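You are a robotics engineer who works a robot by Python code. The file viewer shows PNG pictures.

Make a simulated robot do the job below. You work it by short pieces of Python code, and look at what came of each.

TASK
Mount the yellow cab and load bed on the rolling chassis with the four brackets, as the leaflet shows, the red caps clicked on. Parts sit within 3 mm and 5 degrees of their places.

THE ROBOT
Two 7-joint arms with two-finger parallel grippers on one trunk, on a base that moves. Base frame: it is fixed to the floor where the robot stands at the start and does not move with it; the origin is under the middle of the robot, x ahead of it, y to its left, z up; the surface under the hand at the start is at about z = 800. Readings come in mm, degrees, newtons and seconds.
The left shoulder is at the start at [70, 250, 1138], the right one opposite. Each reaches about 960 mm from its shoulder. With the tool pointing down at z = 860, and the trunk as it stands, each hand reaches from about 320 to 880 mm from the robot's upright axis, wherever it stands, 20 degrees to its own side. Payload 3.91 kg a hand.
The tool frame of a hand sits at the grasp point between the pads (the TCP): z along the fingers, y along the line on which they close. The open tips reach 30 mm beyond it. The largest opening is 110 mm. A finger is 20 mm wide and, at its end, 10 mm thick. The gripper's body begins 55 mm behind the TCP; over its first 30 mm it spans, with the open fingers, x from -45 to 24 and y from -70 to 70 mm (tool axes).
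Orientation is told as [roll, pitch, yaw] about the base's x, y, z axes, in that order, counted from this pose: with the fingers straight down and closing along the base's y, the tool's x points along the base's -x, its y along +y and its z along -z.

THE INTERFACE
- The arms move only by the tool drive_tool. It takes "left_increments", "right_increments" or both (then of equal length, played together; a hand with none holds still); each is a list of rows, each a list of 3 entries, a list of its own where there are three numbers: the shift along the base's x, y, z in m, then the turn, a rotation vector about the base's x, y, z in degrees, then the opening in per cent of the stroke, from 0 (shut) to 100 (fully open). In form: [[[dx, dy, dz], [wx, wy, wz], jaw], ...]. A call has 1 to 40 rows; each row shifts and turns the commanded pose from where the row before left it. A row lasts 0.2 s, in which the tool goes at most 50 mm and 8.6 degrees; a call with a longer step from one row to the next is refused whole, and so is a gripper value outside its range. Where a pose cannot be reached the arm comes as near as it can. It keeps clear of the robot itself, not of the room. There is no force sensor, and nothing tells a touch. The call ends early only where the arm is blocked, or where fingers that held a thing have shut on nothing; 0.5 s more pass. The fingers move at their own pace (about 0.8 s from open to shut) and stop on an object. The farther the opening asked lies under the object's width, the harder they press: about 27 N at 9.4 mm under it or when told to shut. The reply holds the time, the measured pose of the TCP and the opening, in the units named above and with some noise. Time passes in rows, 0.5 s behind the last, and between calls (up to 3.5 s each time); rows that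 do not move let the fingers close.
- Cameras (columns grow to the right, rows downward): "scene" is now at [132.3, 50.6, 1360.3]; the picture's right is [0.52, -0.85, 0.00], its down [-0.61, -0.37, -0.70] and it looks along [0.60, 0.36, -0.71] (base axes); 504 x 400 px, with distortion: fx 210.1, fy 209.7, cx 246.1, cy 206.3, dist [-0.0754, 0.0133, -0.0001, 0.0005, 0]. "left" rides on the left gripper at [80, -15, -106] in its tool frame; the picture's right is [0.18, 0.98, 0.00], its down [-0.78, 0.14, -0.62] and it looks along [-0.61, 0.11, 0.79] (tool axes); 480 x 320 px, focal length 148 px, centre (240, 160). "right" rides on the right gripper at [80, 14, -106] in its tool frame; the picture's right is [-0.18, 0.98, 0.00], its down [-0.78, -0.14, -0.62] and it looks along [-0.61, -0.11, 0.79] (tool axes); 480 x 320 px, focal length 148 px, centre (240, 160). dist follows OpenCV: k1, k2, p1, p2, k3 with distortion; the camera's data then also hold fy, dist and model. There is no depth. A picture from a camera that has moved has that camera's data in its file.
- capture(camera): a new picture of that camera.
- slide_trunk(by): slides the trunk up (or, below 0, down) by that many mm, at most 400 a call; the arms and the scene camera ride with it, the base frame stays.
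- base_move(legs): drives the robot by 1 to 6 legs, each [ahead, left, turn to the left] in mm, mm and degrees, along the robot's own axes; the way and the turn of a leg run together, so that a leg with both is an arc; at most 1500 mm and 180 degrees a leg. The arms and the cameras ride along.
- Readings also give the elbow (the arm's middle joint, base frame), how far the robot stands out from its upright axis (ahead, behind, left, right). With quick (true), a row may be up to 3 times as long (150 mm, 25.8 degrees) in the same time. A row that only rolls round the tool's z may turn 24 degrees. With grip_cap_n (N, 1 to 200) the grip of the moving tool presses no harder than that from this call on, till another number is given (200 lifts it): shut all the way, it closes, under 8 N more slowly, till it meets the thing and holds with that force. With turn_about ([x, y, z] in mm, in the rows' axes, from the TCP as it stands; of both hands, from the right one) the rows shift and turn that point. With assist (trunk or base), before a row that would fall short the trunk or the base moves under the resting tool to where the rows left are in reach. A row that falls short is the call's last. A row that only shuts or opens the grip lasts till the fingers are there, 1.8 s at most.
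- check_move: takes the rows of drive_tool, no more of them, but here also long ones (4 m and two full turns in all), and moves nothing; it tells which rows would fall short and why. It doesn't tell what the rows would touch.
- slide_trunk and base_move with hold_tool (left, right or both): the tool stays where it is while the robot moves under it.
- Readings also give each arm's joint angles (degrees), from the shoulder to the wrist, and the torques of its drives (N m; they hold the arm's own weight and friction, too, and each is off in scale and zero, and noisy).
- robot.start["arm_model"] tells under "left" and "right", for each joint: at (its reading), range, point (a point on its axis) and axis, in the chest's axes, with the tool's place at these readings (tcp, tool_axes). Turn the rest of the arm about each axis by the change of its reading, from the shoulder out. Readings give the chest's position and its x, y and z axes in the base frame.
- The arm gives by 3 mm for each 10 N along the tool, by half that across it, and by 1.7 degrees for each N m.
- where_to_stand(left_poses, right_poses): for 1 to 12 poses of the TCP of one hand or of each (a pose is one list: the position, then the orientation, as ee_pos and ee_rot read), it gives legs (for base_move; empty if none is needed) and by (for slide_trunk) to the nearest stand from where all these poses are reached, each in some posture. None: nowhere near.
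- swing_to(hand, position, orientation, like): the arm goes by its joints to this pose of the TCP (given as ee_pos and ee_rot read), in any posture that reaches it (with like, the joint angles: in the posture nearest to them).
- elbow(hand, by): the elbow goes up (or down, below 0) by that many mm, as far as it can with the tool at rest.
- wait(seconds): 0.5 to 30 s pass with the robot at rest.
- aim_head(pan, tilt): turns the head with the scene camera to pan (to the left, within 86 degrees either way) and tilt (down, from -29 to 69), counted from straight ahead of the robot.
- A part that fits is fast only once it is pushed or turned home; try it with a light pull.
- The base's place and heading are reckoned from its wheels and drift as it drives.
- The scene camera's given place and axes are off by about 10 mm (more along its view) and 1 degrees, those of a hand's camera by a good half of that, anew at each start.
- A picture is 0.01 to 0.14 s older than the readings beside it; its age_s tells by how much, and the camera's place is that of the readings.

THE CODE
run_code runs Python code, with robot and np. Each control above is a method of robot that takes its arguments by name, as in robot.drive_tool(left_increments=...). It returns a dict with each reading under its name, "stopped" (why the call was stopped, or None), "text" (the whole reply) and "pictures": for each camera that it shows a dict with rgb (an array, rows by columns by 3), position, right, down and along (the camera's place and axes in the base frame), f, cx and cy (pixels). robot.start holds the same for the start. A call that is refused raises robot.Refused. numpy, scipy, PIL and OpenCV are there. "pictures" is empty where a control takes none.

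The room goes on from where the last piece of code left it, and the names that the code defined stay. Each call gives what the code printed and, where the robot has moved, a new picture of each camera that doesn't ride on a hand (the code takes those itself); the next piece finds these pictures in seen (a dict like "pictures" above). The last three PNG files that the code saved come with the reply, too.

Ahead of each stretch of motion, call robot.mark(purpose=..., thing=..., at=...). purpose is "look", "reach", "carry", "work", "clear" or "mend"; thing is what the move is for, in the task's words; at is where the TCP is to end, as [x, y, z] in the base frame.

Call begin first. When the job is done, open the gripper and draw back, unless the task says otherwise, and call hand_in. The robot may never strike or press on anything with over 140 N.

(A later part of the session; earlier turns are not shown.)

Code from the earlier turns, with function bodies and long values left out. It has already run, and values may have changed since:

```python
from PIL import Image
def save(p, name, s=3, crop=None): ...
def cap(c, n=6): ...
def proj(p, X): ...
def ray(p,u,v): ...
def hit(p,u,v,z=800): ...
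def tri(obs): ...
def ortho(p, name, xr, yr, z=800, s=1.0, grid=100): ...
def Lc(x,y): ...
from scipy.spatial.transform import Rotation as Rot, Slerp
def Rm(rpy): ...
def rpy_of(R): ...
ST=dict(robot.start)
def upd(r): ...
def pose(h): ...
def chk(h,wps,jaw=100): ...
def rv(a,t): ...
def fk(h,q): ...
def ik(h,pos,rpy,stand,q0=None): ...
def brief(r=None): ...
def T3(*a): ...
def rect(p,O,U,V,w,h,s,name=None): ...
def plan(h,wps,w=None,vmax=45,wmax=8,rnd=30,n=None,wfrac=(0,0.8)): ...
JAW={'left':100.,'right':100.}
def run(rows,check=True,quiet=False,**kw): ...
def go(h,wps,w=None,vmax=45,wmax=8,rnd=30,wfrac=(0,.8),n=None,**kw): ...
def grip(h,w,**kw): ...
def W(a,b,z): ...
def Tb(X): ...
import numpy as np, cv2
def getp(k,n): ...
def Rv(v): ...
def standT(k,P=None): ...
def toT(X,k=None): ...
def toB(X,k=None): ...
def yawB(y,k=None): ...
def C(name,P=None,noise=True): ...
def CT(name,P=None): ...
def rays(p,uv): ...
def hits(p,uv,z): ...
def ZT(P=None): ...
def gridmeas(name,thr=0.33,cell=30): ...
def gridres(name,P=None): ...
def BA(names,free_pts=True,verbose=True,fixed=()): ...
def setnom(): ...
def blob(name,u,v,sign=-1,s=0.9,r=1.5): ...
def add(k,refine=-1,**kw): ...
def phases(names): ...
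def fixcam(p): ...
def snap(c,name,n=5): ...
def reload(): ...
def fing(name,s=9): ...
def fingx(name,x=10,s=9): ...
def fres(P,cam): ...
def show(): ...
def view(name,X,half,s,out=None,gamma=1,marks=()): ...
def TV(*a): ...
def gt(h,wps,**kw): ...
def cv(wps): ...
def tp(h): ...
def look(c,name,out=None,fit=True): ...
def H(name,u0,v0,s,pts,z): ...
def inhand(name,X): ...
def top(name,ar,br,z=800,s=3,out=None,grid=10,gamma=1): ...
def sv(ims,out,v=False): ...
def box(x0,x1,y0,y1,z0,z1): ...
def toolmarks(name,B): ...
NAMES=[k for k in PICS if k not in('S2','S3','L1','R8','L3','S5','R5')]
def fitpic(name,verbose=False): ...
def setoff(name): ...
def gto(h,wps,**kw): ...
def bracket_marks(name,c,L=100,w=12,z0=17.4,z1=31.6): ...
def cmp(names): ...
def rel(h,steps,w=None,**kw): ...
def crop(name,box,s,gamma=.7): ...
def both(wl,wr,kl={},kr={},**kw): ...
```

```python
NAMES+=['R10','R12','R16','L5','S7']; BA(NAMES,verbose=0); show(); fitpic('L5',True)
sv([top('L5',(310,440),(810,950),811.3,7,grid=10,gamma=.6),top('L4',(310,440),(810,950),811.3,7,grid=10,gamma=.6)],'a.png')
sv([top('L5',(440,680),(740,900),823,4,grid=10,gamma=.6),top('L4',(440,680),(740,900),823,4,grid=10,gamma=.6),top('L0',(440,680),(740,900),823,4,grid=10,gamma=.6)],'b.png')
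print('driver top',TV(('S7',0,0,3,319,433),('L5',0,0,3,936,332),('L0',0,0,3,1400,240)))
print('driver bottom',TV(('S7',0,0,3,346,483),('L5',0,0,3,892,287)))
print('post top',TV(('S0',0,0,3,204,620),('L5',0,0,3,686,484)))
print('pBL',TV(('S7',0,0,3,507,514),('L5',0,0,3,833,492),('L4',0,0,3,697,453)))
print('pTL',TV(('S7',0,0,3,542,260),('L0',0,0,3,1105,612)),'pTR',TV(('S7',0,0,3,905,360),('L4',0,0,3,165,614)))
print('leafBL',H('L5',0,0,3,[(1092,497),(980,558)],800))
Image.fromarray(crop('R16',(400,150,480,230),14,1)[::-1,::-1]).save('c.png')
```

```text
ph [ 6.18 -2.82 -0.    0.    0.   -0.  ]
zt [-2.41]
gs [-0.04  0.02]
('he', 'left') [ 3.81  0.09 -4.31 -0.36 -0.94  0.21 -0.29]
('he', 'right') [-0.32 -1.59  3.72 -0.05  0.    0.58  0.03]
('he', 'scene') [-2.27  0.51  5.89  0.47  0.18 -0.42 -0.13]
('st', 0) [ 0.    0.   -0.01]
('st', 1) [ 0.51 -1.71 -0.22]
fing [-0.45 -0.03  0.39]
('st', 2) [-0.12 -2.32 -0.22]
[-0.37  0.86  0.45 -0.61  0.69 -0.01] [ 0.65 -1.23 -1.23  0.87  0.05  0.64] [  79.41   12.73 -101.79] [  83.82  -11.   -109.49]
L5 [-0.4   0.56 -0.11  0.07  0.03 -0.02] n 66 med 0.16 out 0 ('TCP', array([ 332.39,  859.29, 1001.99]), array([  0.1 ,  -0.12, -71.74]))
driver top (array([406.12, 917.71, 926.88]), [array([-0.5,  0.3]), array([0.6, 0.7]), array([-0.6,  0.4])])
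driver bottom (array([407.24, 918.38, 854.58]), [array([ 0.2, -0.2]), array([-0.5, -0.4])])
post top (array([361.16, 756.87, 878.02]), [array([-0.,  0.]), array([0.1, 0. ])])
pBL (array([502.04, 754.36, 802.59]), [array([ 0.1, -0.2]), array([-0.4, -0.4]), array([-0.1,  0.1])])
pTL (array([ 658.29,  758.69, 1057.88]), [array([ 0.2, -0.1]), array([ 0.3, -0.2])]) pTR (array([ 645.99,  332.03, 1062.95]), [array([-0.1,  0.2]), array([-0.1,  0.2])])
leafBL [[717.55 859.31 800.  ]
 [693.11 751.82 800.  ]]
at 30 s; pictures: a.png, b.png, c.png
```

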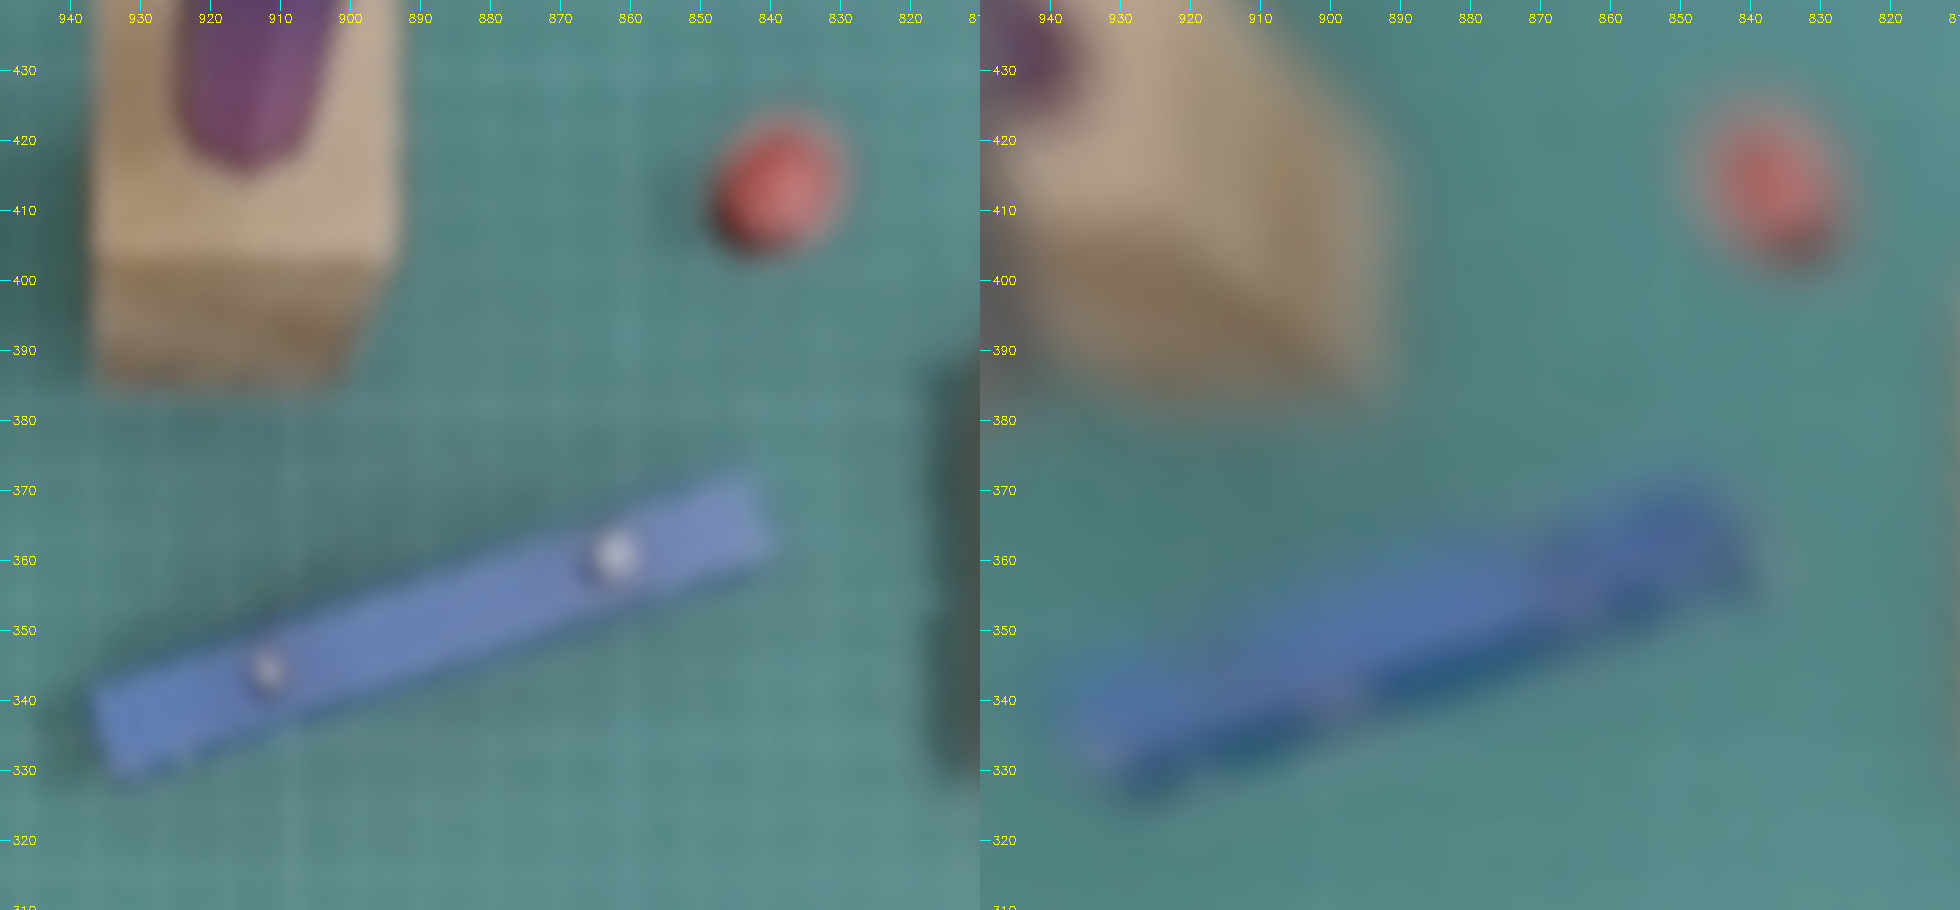

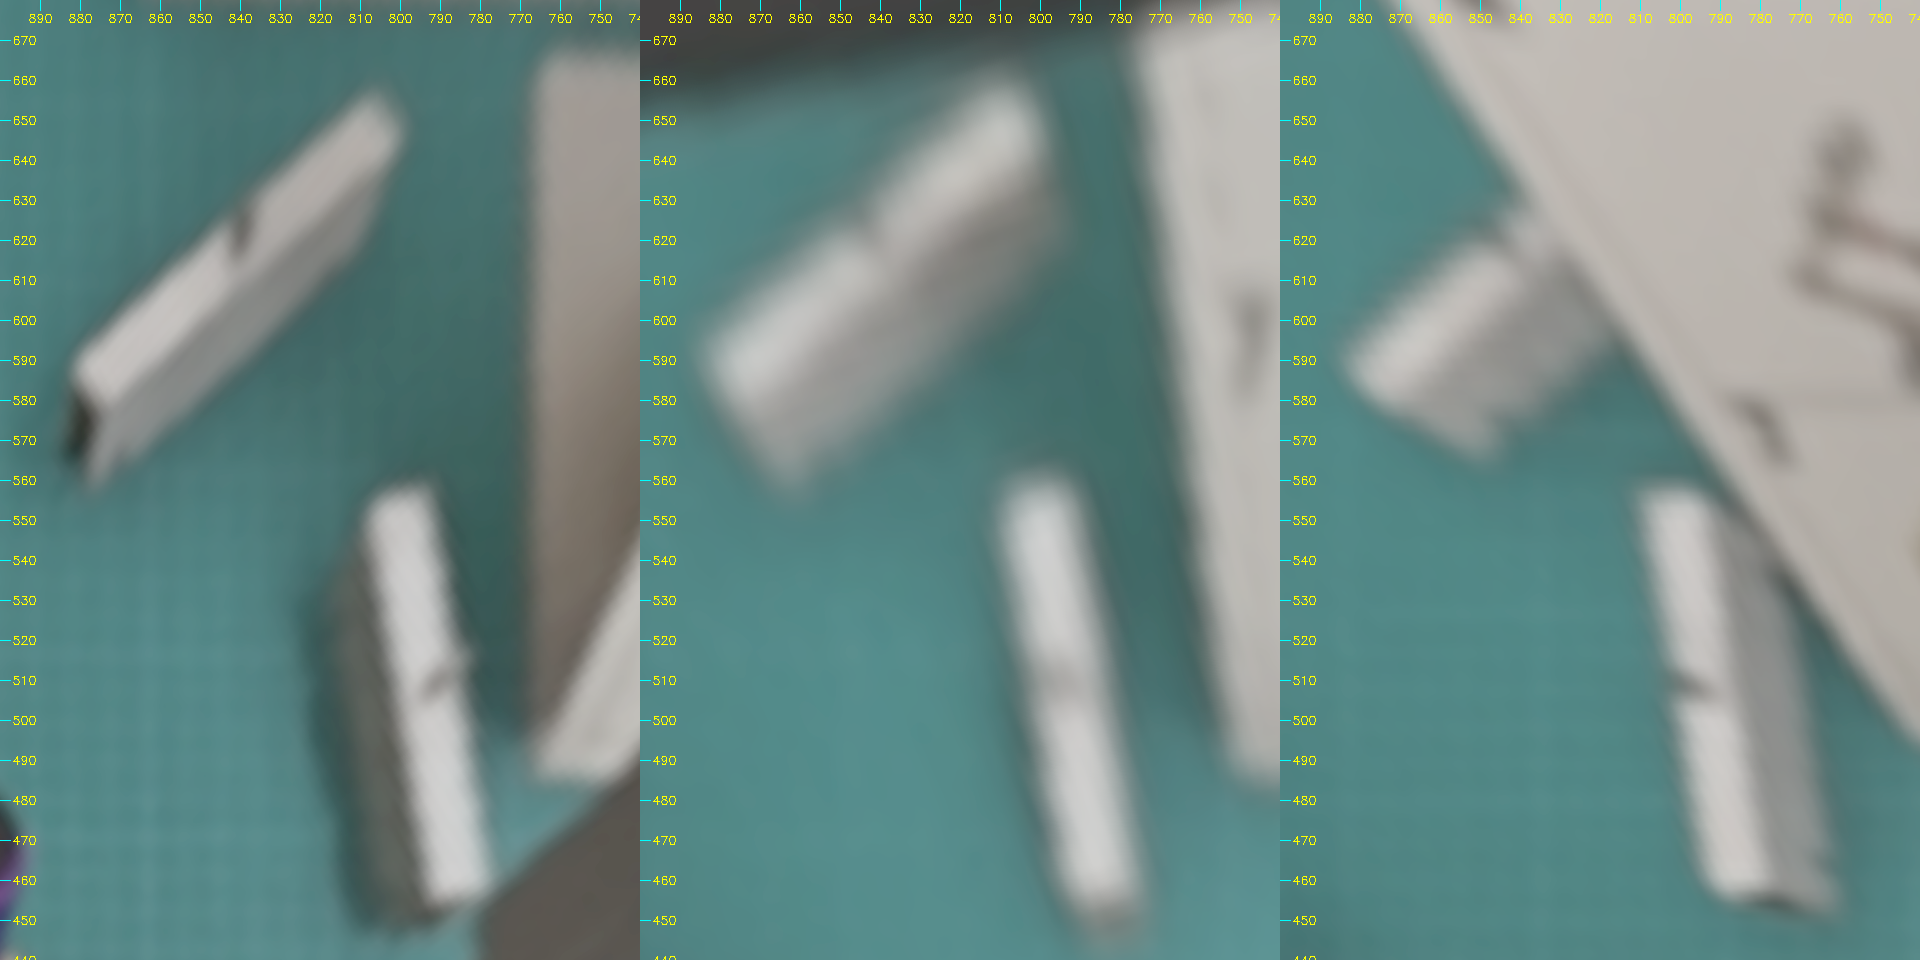

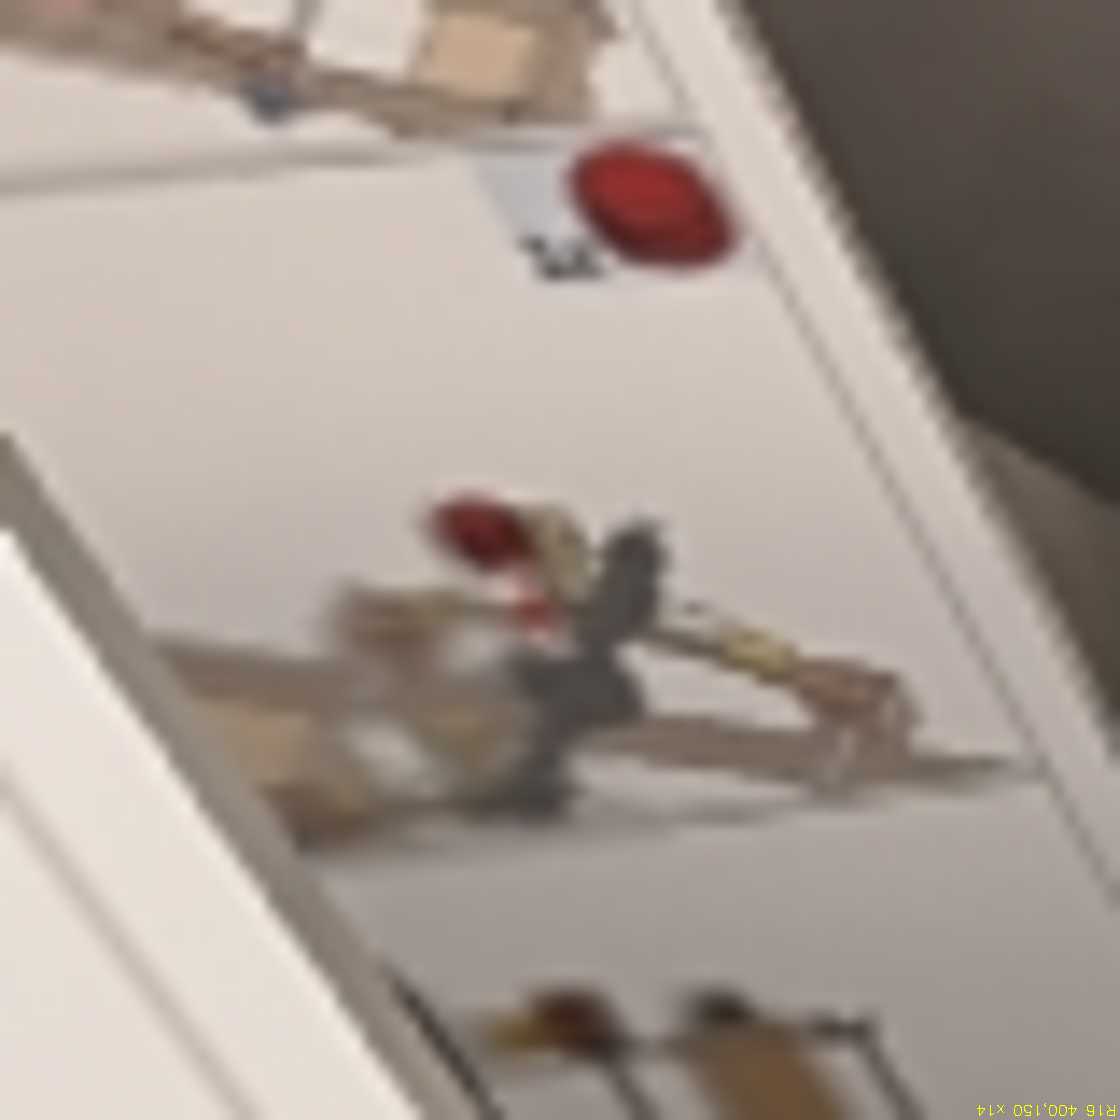

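```python
q=CT('L0'); D=rays(q,np.array([[1045/3,682/3],[352/3,630/3],[992/3,590/3],[415/3,530/3]])); print(q['position']+D*((24-q['position'][0])/D[:,0])[:,None])
def dirv(y): return np.array([np.cos(np.radians(y)),np.sin(np.radians(y)),0])
Bc=np.array([351.3,887.9,0]); By=-71.4
G=Bc+23.2*dirv(By)
def chkp(h,wps,**kw):
    return chk(h,[(p,[0,0,o] if np.isscalar(o) else o) for p,o in cv(wps)],JAW[h])
path=[(G[0],G[1],878,[0,8,By]),(G[0],G[1],831,[0,8,By]),(G[0],G[1],950,[0,8,By]),(405,600,955,[0,8,-30]),(405,268,945,[0,8,0]),(405,268,892,[0,8,0])]
print(chkp('left',path))
for dz in(0,60,120):
    q0=list(ST['left_joint angles']); q0[6]=60
    for z in(892,945): print(dz,z,ik('left',toB([405,268,z]),[0,8,yawB(0)],(-19,141,20.3,dz),q0))
```

```text
[[ 24.    51.54 -73.56]
 [ 24.   -50.87 -76.22]
 [ 24.    51.61 -55.56]
 [ 24.   -52.51 -57.76]]
every row is in reach
0 892 (array([  58.61,   24.07,  -66.27,  119.28,   77.07, -113.  ,   78.24]), np.float64(0.0002850639330723532), np.float64(953.1005378667406))
0 945 (array([  66.64,   24.11,  -66.33,  120.01,   86.07, -113.  ,   82.24]), np.float64(0.00030816650066470166), np.float64(1000.0729775970581))
60 892 (array([  49.85,   23.84,  -65.77,  117.05,   66.9 , -112.13,   72.56]), np.float64(0.0006780671519569879), np.float64(965.8569072480929))
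60 945 (array([  57.52,   24.04,  -66.18,  119.1 ,   75.84, -113.  ,   77.62]), np.float64(0.00028106288946989146), np.float64(1006.9693336948644))
120 892 (array([  44.63,   24.4 ,  -68.1 ,  113.39,   59.64, -107.39,   67.9 ]), np.float64(0.0024386475710072297), np.float64(1000.7194433992604))
120 945 (array([  49.02,   23.85,  -65.86,  116.69,   65.86, -111.79,   71.91]), np.float64(0.00027717034273506166), np.float64(1021.6866001174662))
at 30 s; pictures: scene
```

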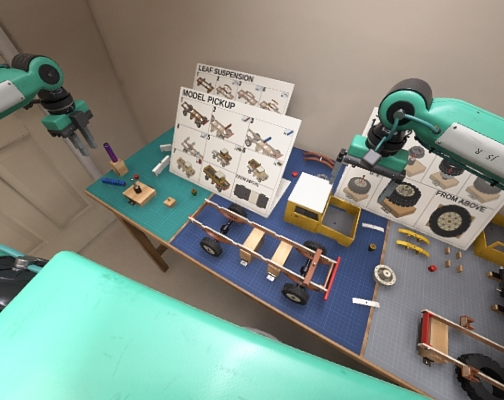

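```python
setoff('L5')
gto('left',[(G[0],G[1],872,[0,8,By])],vmax=35)
look('left','L6','a.png')
top('L6',(310,440),(810,950),811.5,8,'b.png',grid=10,gamma=.6)
q=C('L6'); print('driver in tool',inhand('L6',[406.5,918,928]), TV(('L5',0,0,3,936,332),('S7',0,0,3,319,433)))
snap('scene','S8'); view('S8',q['T'],45,12,'c.png',.7)
```

```text
t 31.6 stopped None chest [-16.2, 146.0, 1135.2]
  left [202.7, 917.4, 871.3] [-0.2, 8.1, -61.4] w 26.0 q [25.8, 83.4, -30.8, 93.7, 75.8, -87.6, -74.3] elb [-145.4, 787.7, 1094.5] tq [10.16, 20.55, 10.17, 2.0, -0.13, -0.21, 0.08]
L6 [-0.21  0.62  0.78  0.01 -0.13 -0.08] n 87 med 0.18 out 0 ('TCP', array([361.26, 866.74, 872.08]), array([ -0.08,   8.05, -71.68]))
driver in tool [ 41.93  58.99 -50.64] (array([406.89, 917.8 , 926.27]), [array([0.9, 0.7]), array([-0.2,  0.4])])
at 32 s; pictures: scene, a.png, b.png, c.png
```

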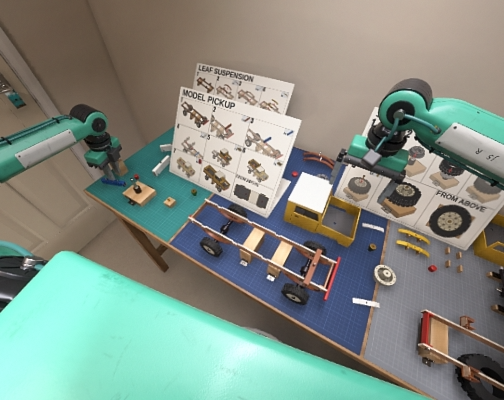

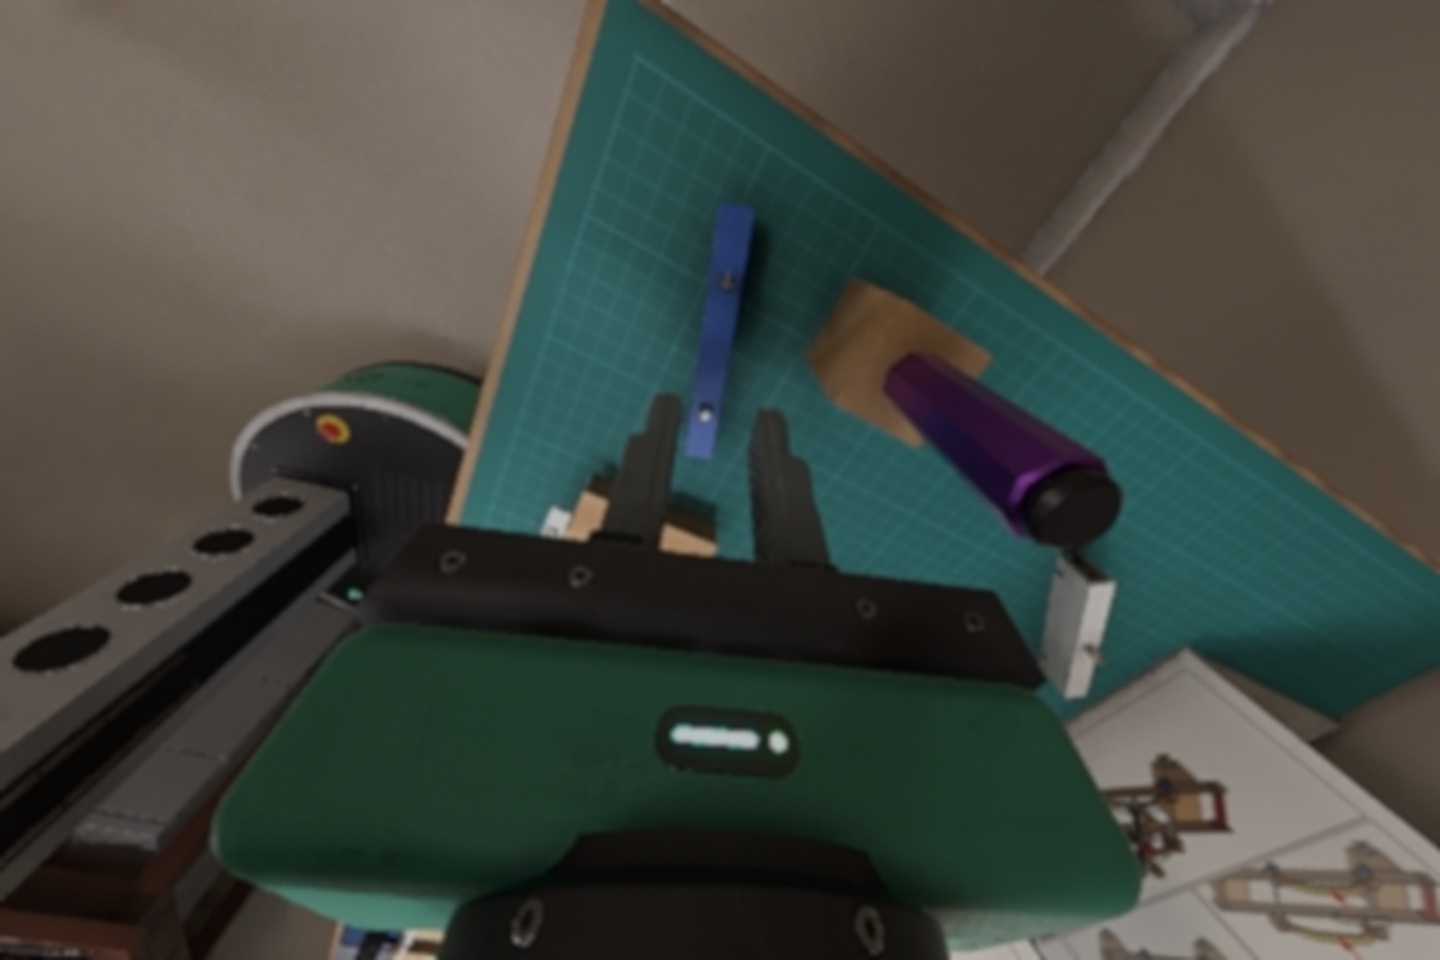

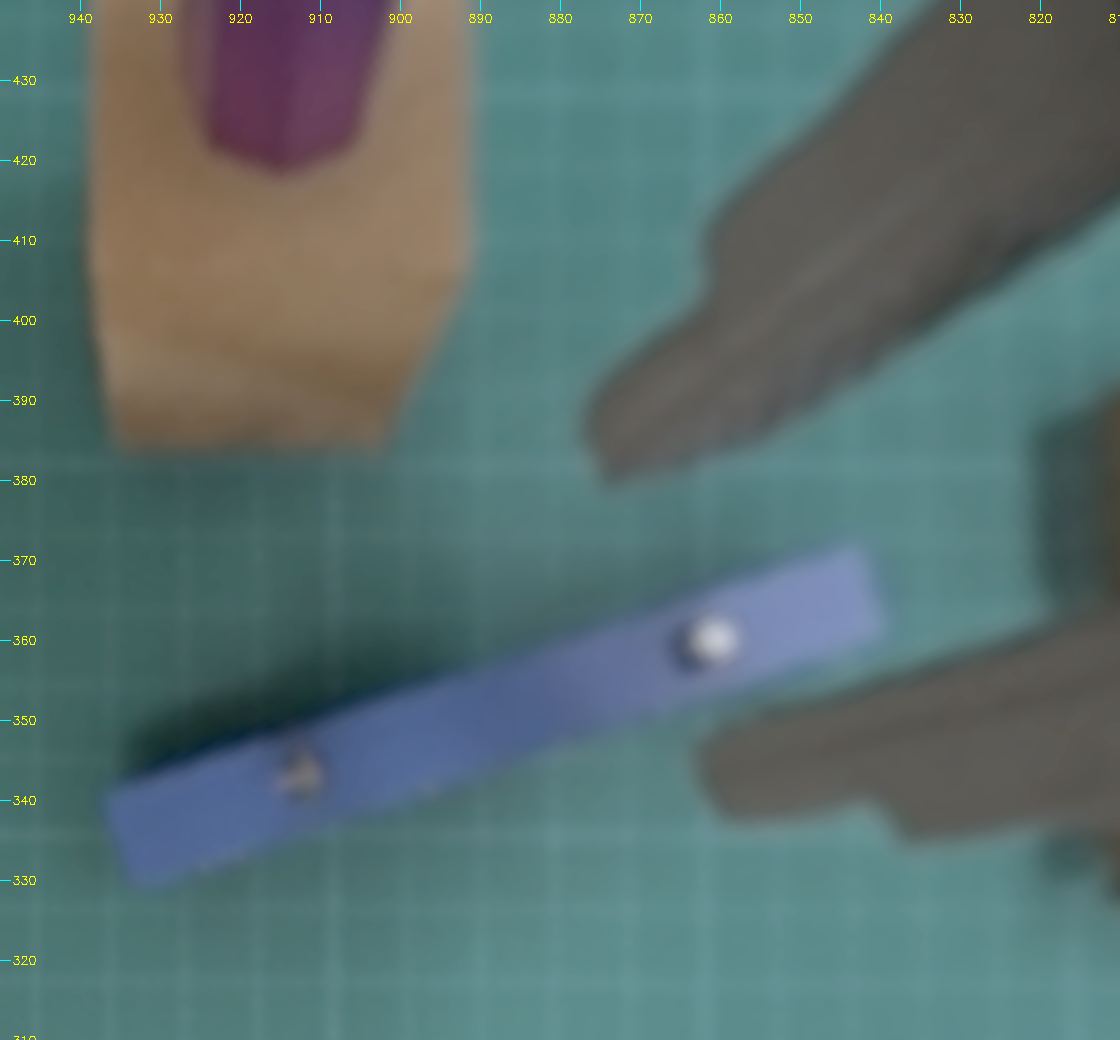

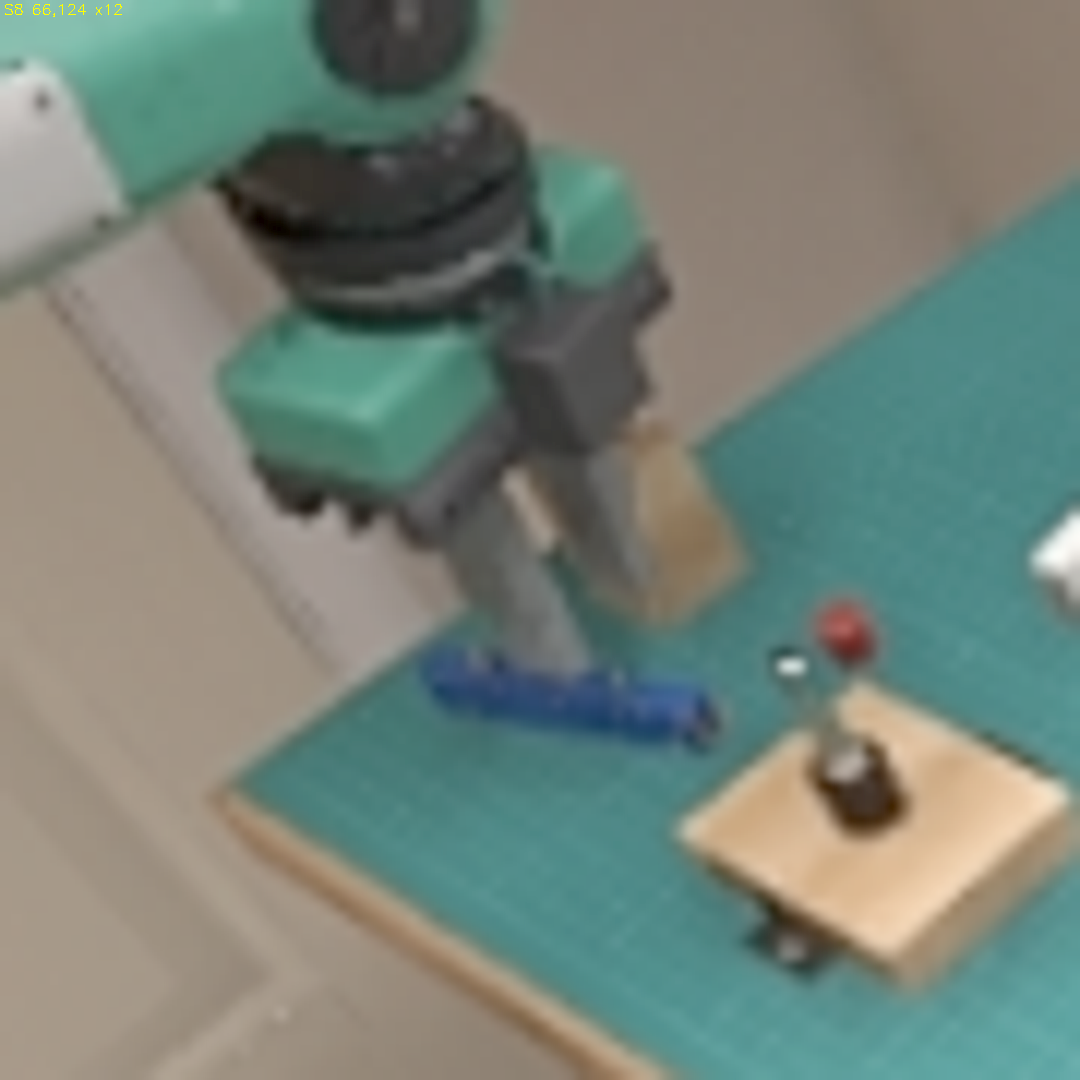

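```python
setoff('L6'); Bc=np.array([350.6,887.9,0]); By=-71.5; G=Bc+23*dirv(By)
gto('left',[(G[0],G[1],832,[0,8,By])],vmax=18)
look('left','L7')
grip('left',0)
look('left','L8','a.png')
sv([top(k,(310,390),(830,950),811.5,8,grid=10,gamma=.6) for k in('L7','L8')],'b.png')
```

```text
t 32.8 stopped None chest [-16.3, 146.0, 1135.2]
  left [198.0, 916.3, 830.6] [-0.2, 8.2, -61.4] w 26.0 q [22.6, 82.6, -32.6, 92.9, 74.5, -82.7, -73.7] elb [-141.3, 784.2, 1085.1] tq [9.91, 21.73, 10.0, 2.15, 0.01, -0.16, 0.07]
L7 [ 0.05  0.58  1.32  0.01 -0.14  0.02] n 50 med 0.12 out 0 ('TCP', array([356.69, 866.4 , 831.92]), array([ -0.07,   8.14, -71.58]))
t 33.4 stopped None chest [-16.3, 145.9, 1135.2]
  left [198.5, 916.4, 830.8] [-0.2, 8.2, -61.4] w 11.2 q [22.7, 82.4, -32.6, 92.8, 74.4, -82.9, -73.7] elb [-141.9, 787.2, 1084.1] tq [9.6, 20.54, 9.52, 1.7, -0.17, -0.11, 0.04]
L8 [-0.05  0.53  1.22 -0.   -0.11  0.01] n 55 med 0.11 out 0 ('TCP', array([357.09, 866.38, 832.02]), array([ -0.11,   8.15, -71.59]))
at 33 s; pictures: scene, a.png, b.png
```

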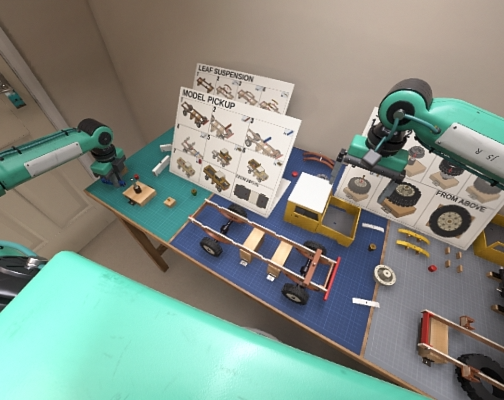

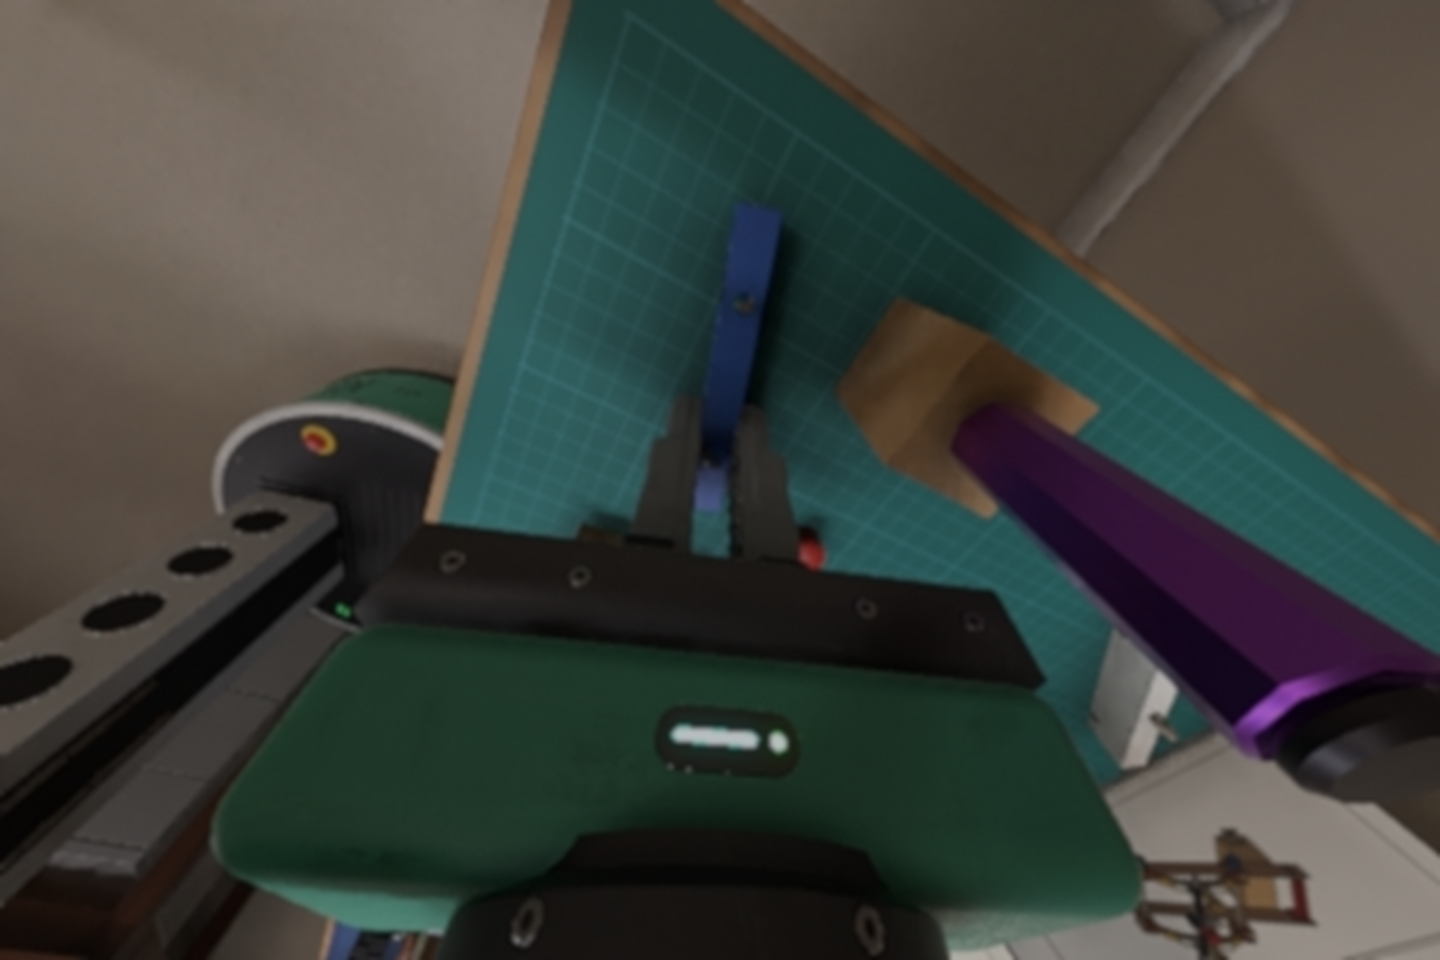

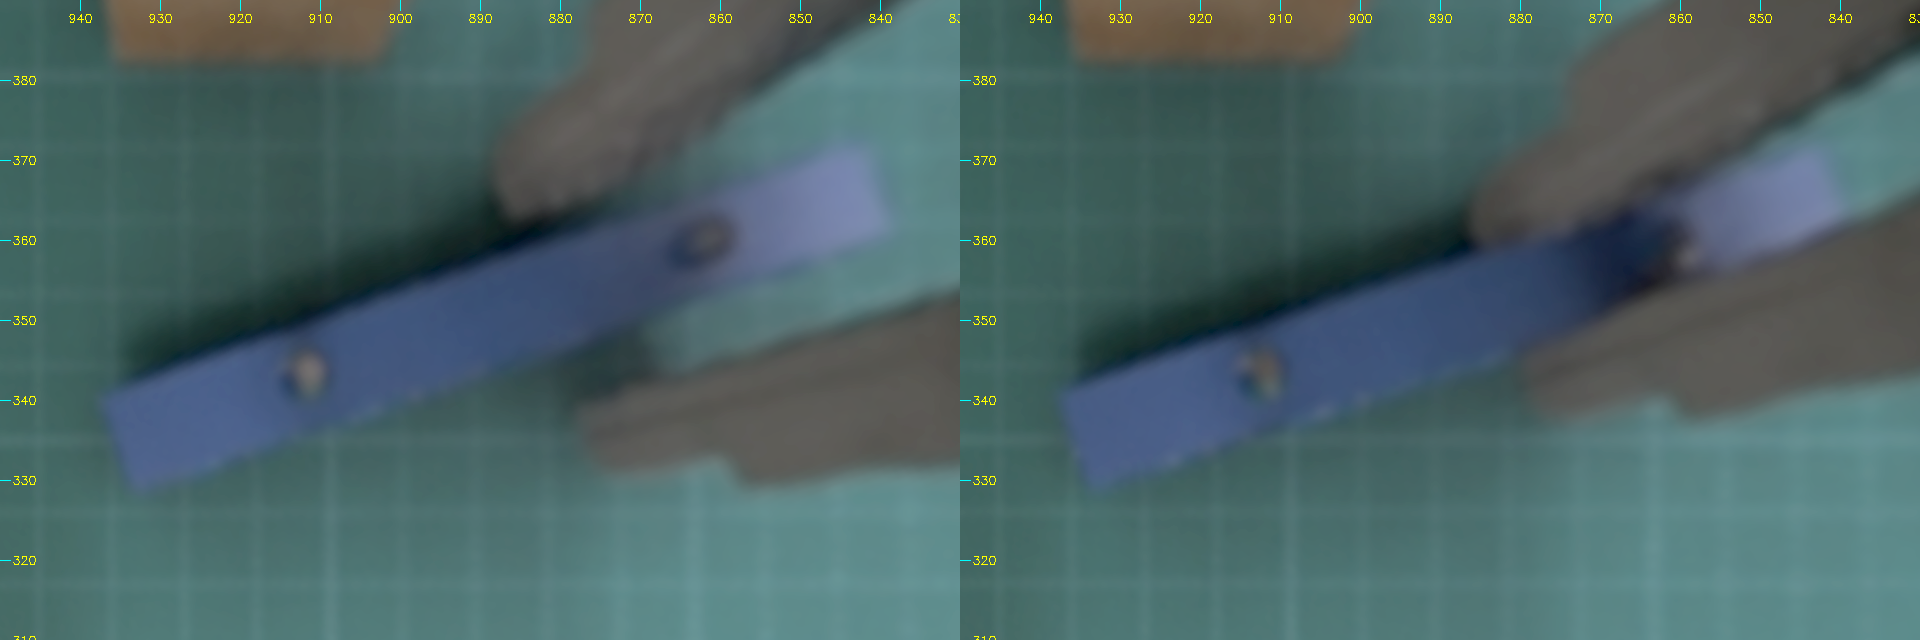

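```python
HELD={}
def Rz(y): return rv([0,0,1],np.radians(y))
def sethold(name,X,yaw):
    q=C(name); HELD[q['cam']]=(q['RT'].T@(np.array(X,float)-q['T']), q['RT'].T@Rz(yaw))
def tcpfor(h,X,yaw):
    t,R=HELD[h]; RT=Rz(yaw)@R.T; T=np.array(X,float)-RT@t; return (T[0],T[1],T[2],list(rpy_of(RT)))
def objpose(name):
    q=C(name); t,R=HELD[q['cam']]; return q['T']+q['RT']@t, Rot.from_matrix(q['RT']@R).as_euler('xyz',degrees=True)
sethold('L8',[350.25,887.9,811.5],-71.9); setoff('L8')
print(tcpfor('left',[382,268.2,873.5],0))
robot.mark(purpose='carry',thing='blue bracket',at=list(toB(tcpfor('left',[382,268.2,873.5],0)[:3])))
r=gto('left',[(355,862,900,[0,8,By]),(350,835,965,[0,8,By]),(395,520,965,[0,8,-25]),tcpfor('left',[382,268.2,925],0)],rnd=50)
look('left','L9','a.png'); look('scene','S9')
sv([top('L9',(315,445),(230,310),z,8,grid=5,gamma=.7) for z in(869.7,objpose('L9')[0][2])],'b.png'); print(objpose('L9'))
sv([top('R12',(330,435),(140,290),z,6,grid=5,gamma=.8) for z in(869.7,)]+[top('S7',(330,435),(140,290),873.7,6,grid=5,gamma=.8)],'c.png')
```

```text
(np.float64(404.5758563962957), np.float64(268.01381554418134), np.float64(894.0153293007761), [np.float64(-0.10567350139851903), np.float64(8.14572195387087), np.float64(0.3093824362881347)])
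t 38.0 stopped None chest [-15.2, 144.2, 1138.5]
  left [351.3, 335.6, 944.7] [0.0, 8.1, 10.7] w 11.4 q [82.0, 27.0, -82.1, 120.3, 93.8, -98.3, 83.8] elb [241.2, 678.4, 1088.4] tq [20.11, -0.27, 10.0, 1.59, 0.19, -0.12, 0.04]
L9 [ 0.69 -0.29  0.65  0.05 -0.04 -0.06] n 211 med 0.19 out 0 ('TCP', array([405.01, 266.75, 945.35]), array([0.04, 8.05, 0.42]))
S9 [ 0.14 -0.13 -0.14  0.03 -0.02 -0.01] n 168 med 0.19 out 0 
(array([382.47, 266.95, 924.8 ]), array([ 0.15, -0.09,  0.09]))
at 38 s; pictures: scene, a.png, b.png, c.png
```

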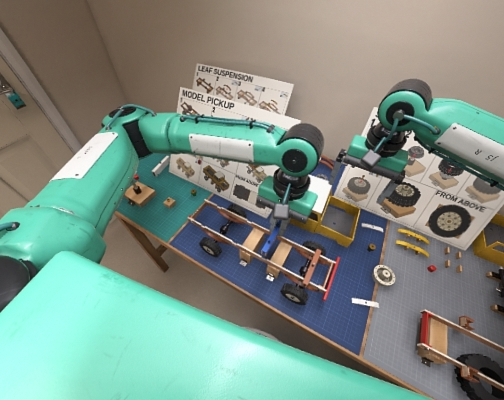

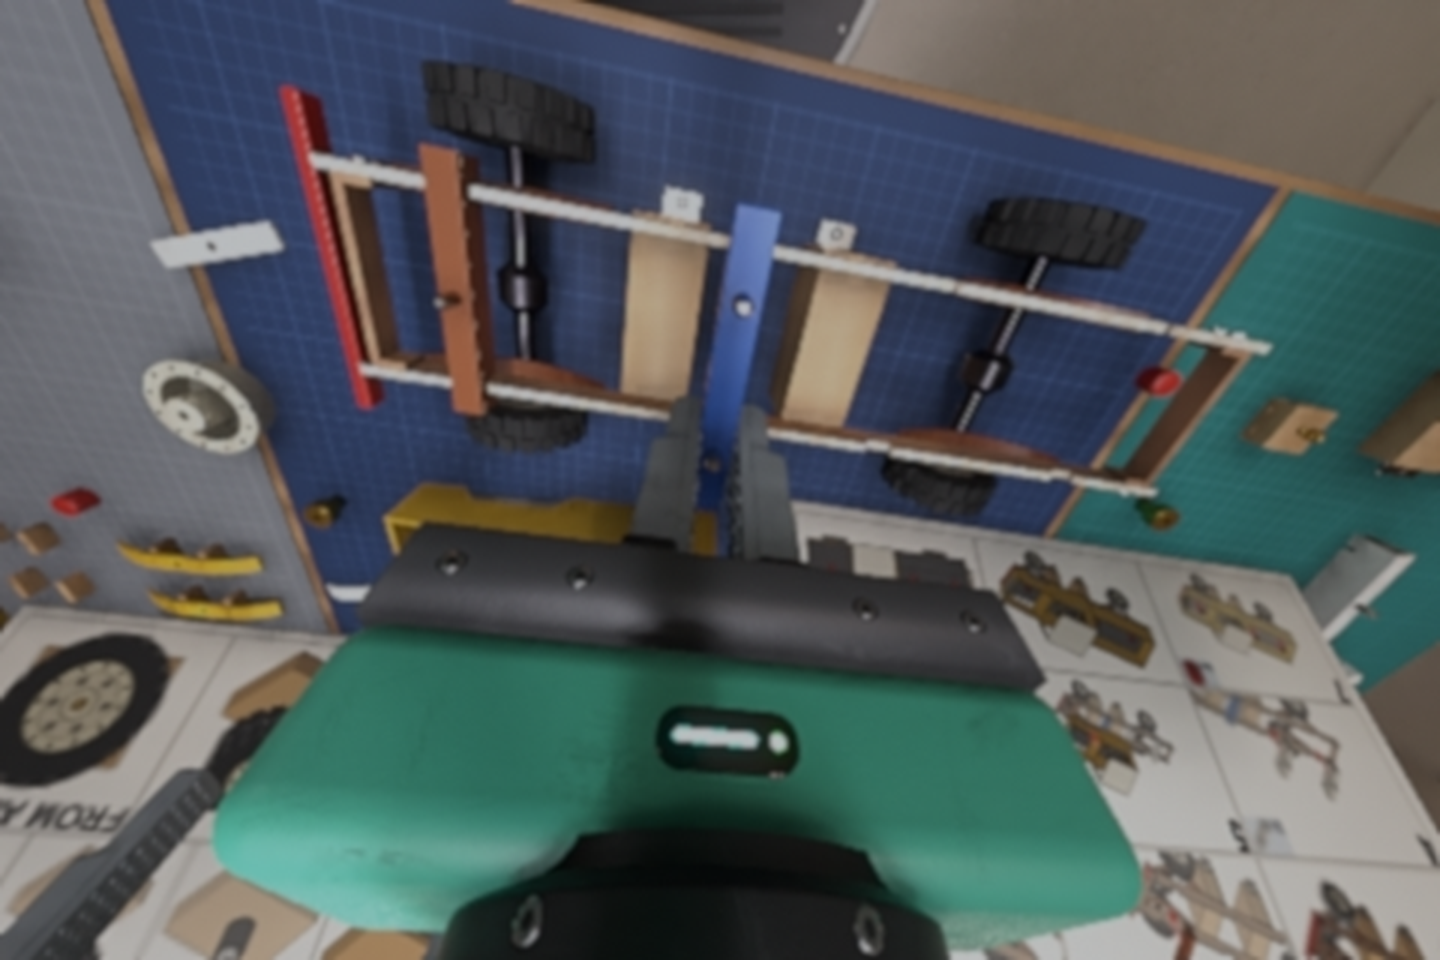

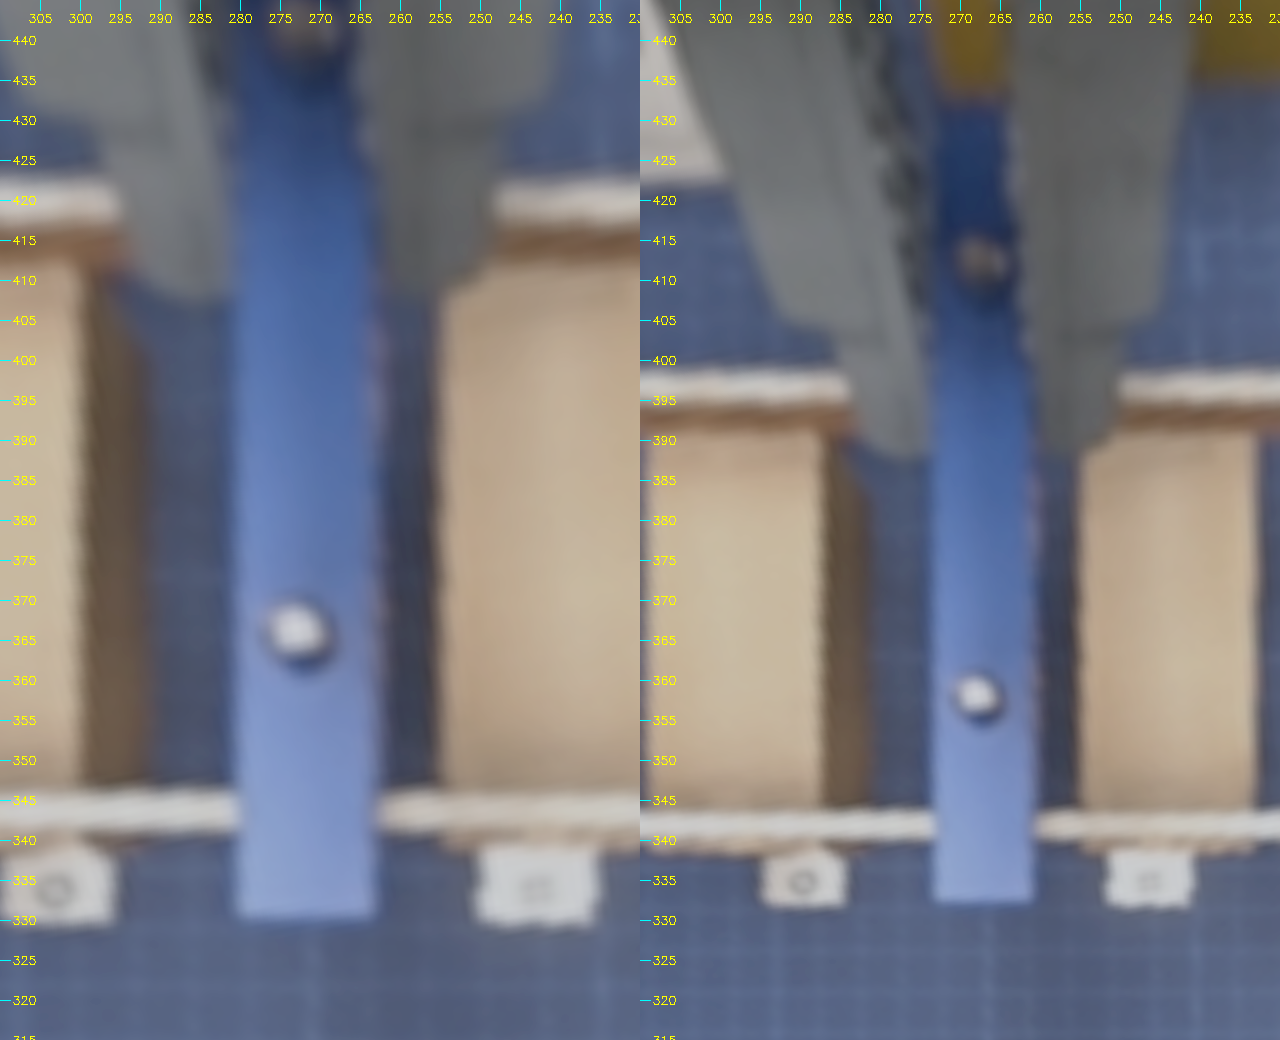

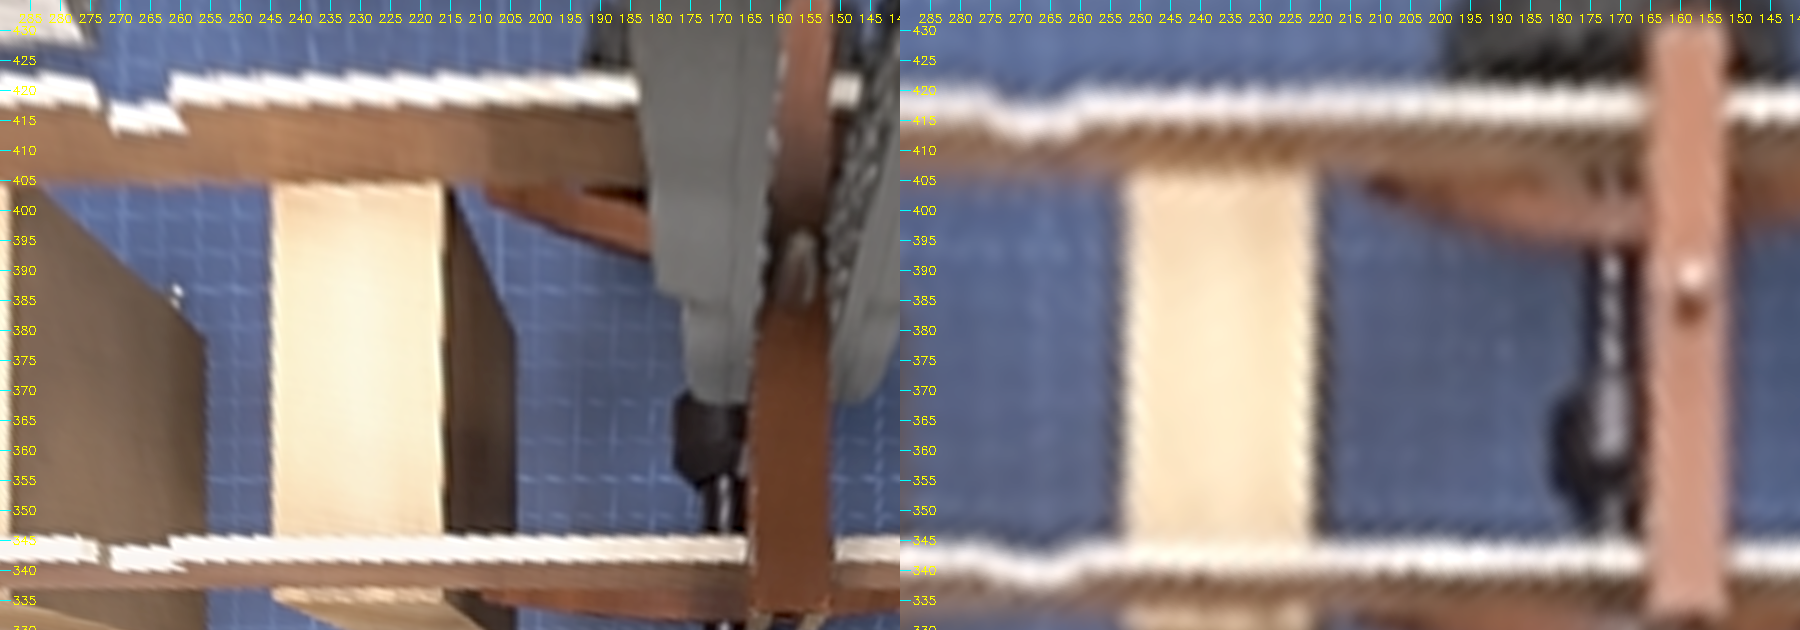

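```python
sethold('L9',[382.25,267.15,924.8],0.05); setoff('L9')
gto('left',[tcpfor('left',[381.7,268.2,889],0)],vmax=18)
look('left','L10'); print(objpose('L10'))
sv([top('L10',(315,445),(230,310),z,8,grid=5,gamma=.7) for z in(869.7,objpose('L10')[0][2])],'b.png')
top('L10',(325,440),(330,520),869.7,9,'c.png',grid=5,gamma=.8)
sv([rect(C(k),[325,164.5,895],[1,0,0],[0,0,-1],115,45,12) for k in('L9','L10')],'a.png',True)
```

```text
t 38.8 stopped None chest [-15.1, 144.2, 1138.5]
  left [351.2, 336.6, 909.5] [0.0, 8.1, 10.7] w 11.4 q [78.9, 27.4, -84.6, 120.1, 89.5, -96.3, 82.8] elb [235.3, 683.3, 1071.1] tq [20.5, 0.08, 9.71, 2.42, 0.14, -0.1, 0.11]
L10 [-0.2  -0.81  0.79  0.02 -0.   -0.1 ] n 179 med 0.18 out 0 ('TCP', array([404.12, 267.4 , 910.29]), array([0.02, 8.1 , 0.38]))
(array([381.34, 267.8 , 889.76]), array([-0.02,  0.04,  0.01]))
at 39 s; pictures: scene, b.png, c.png, a.png
```

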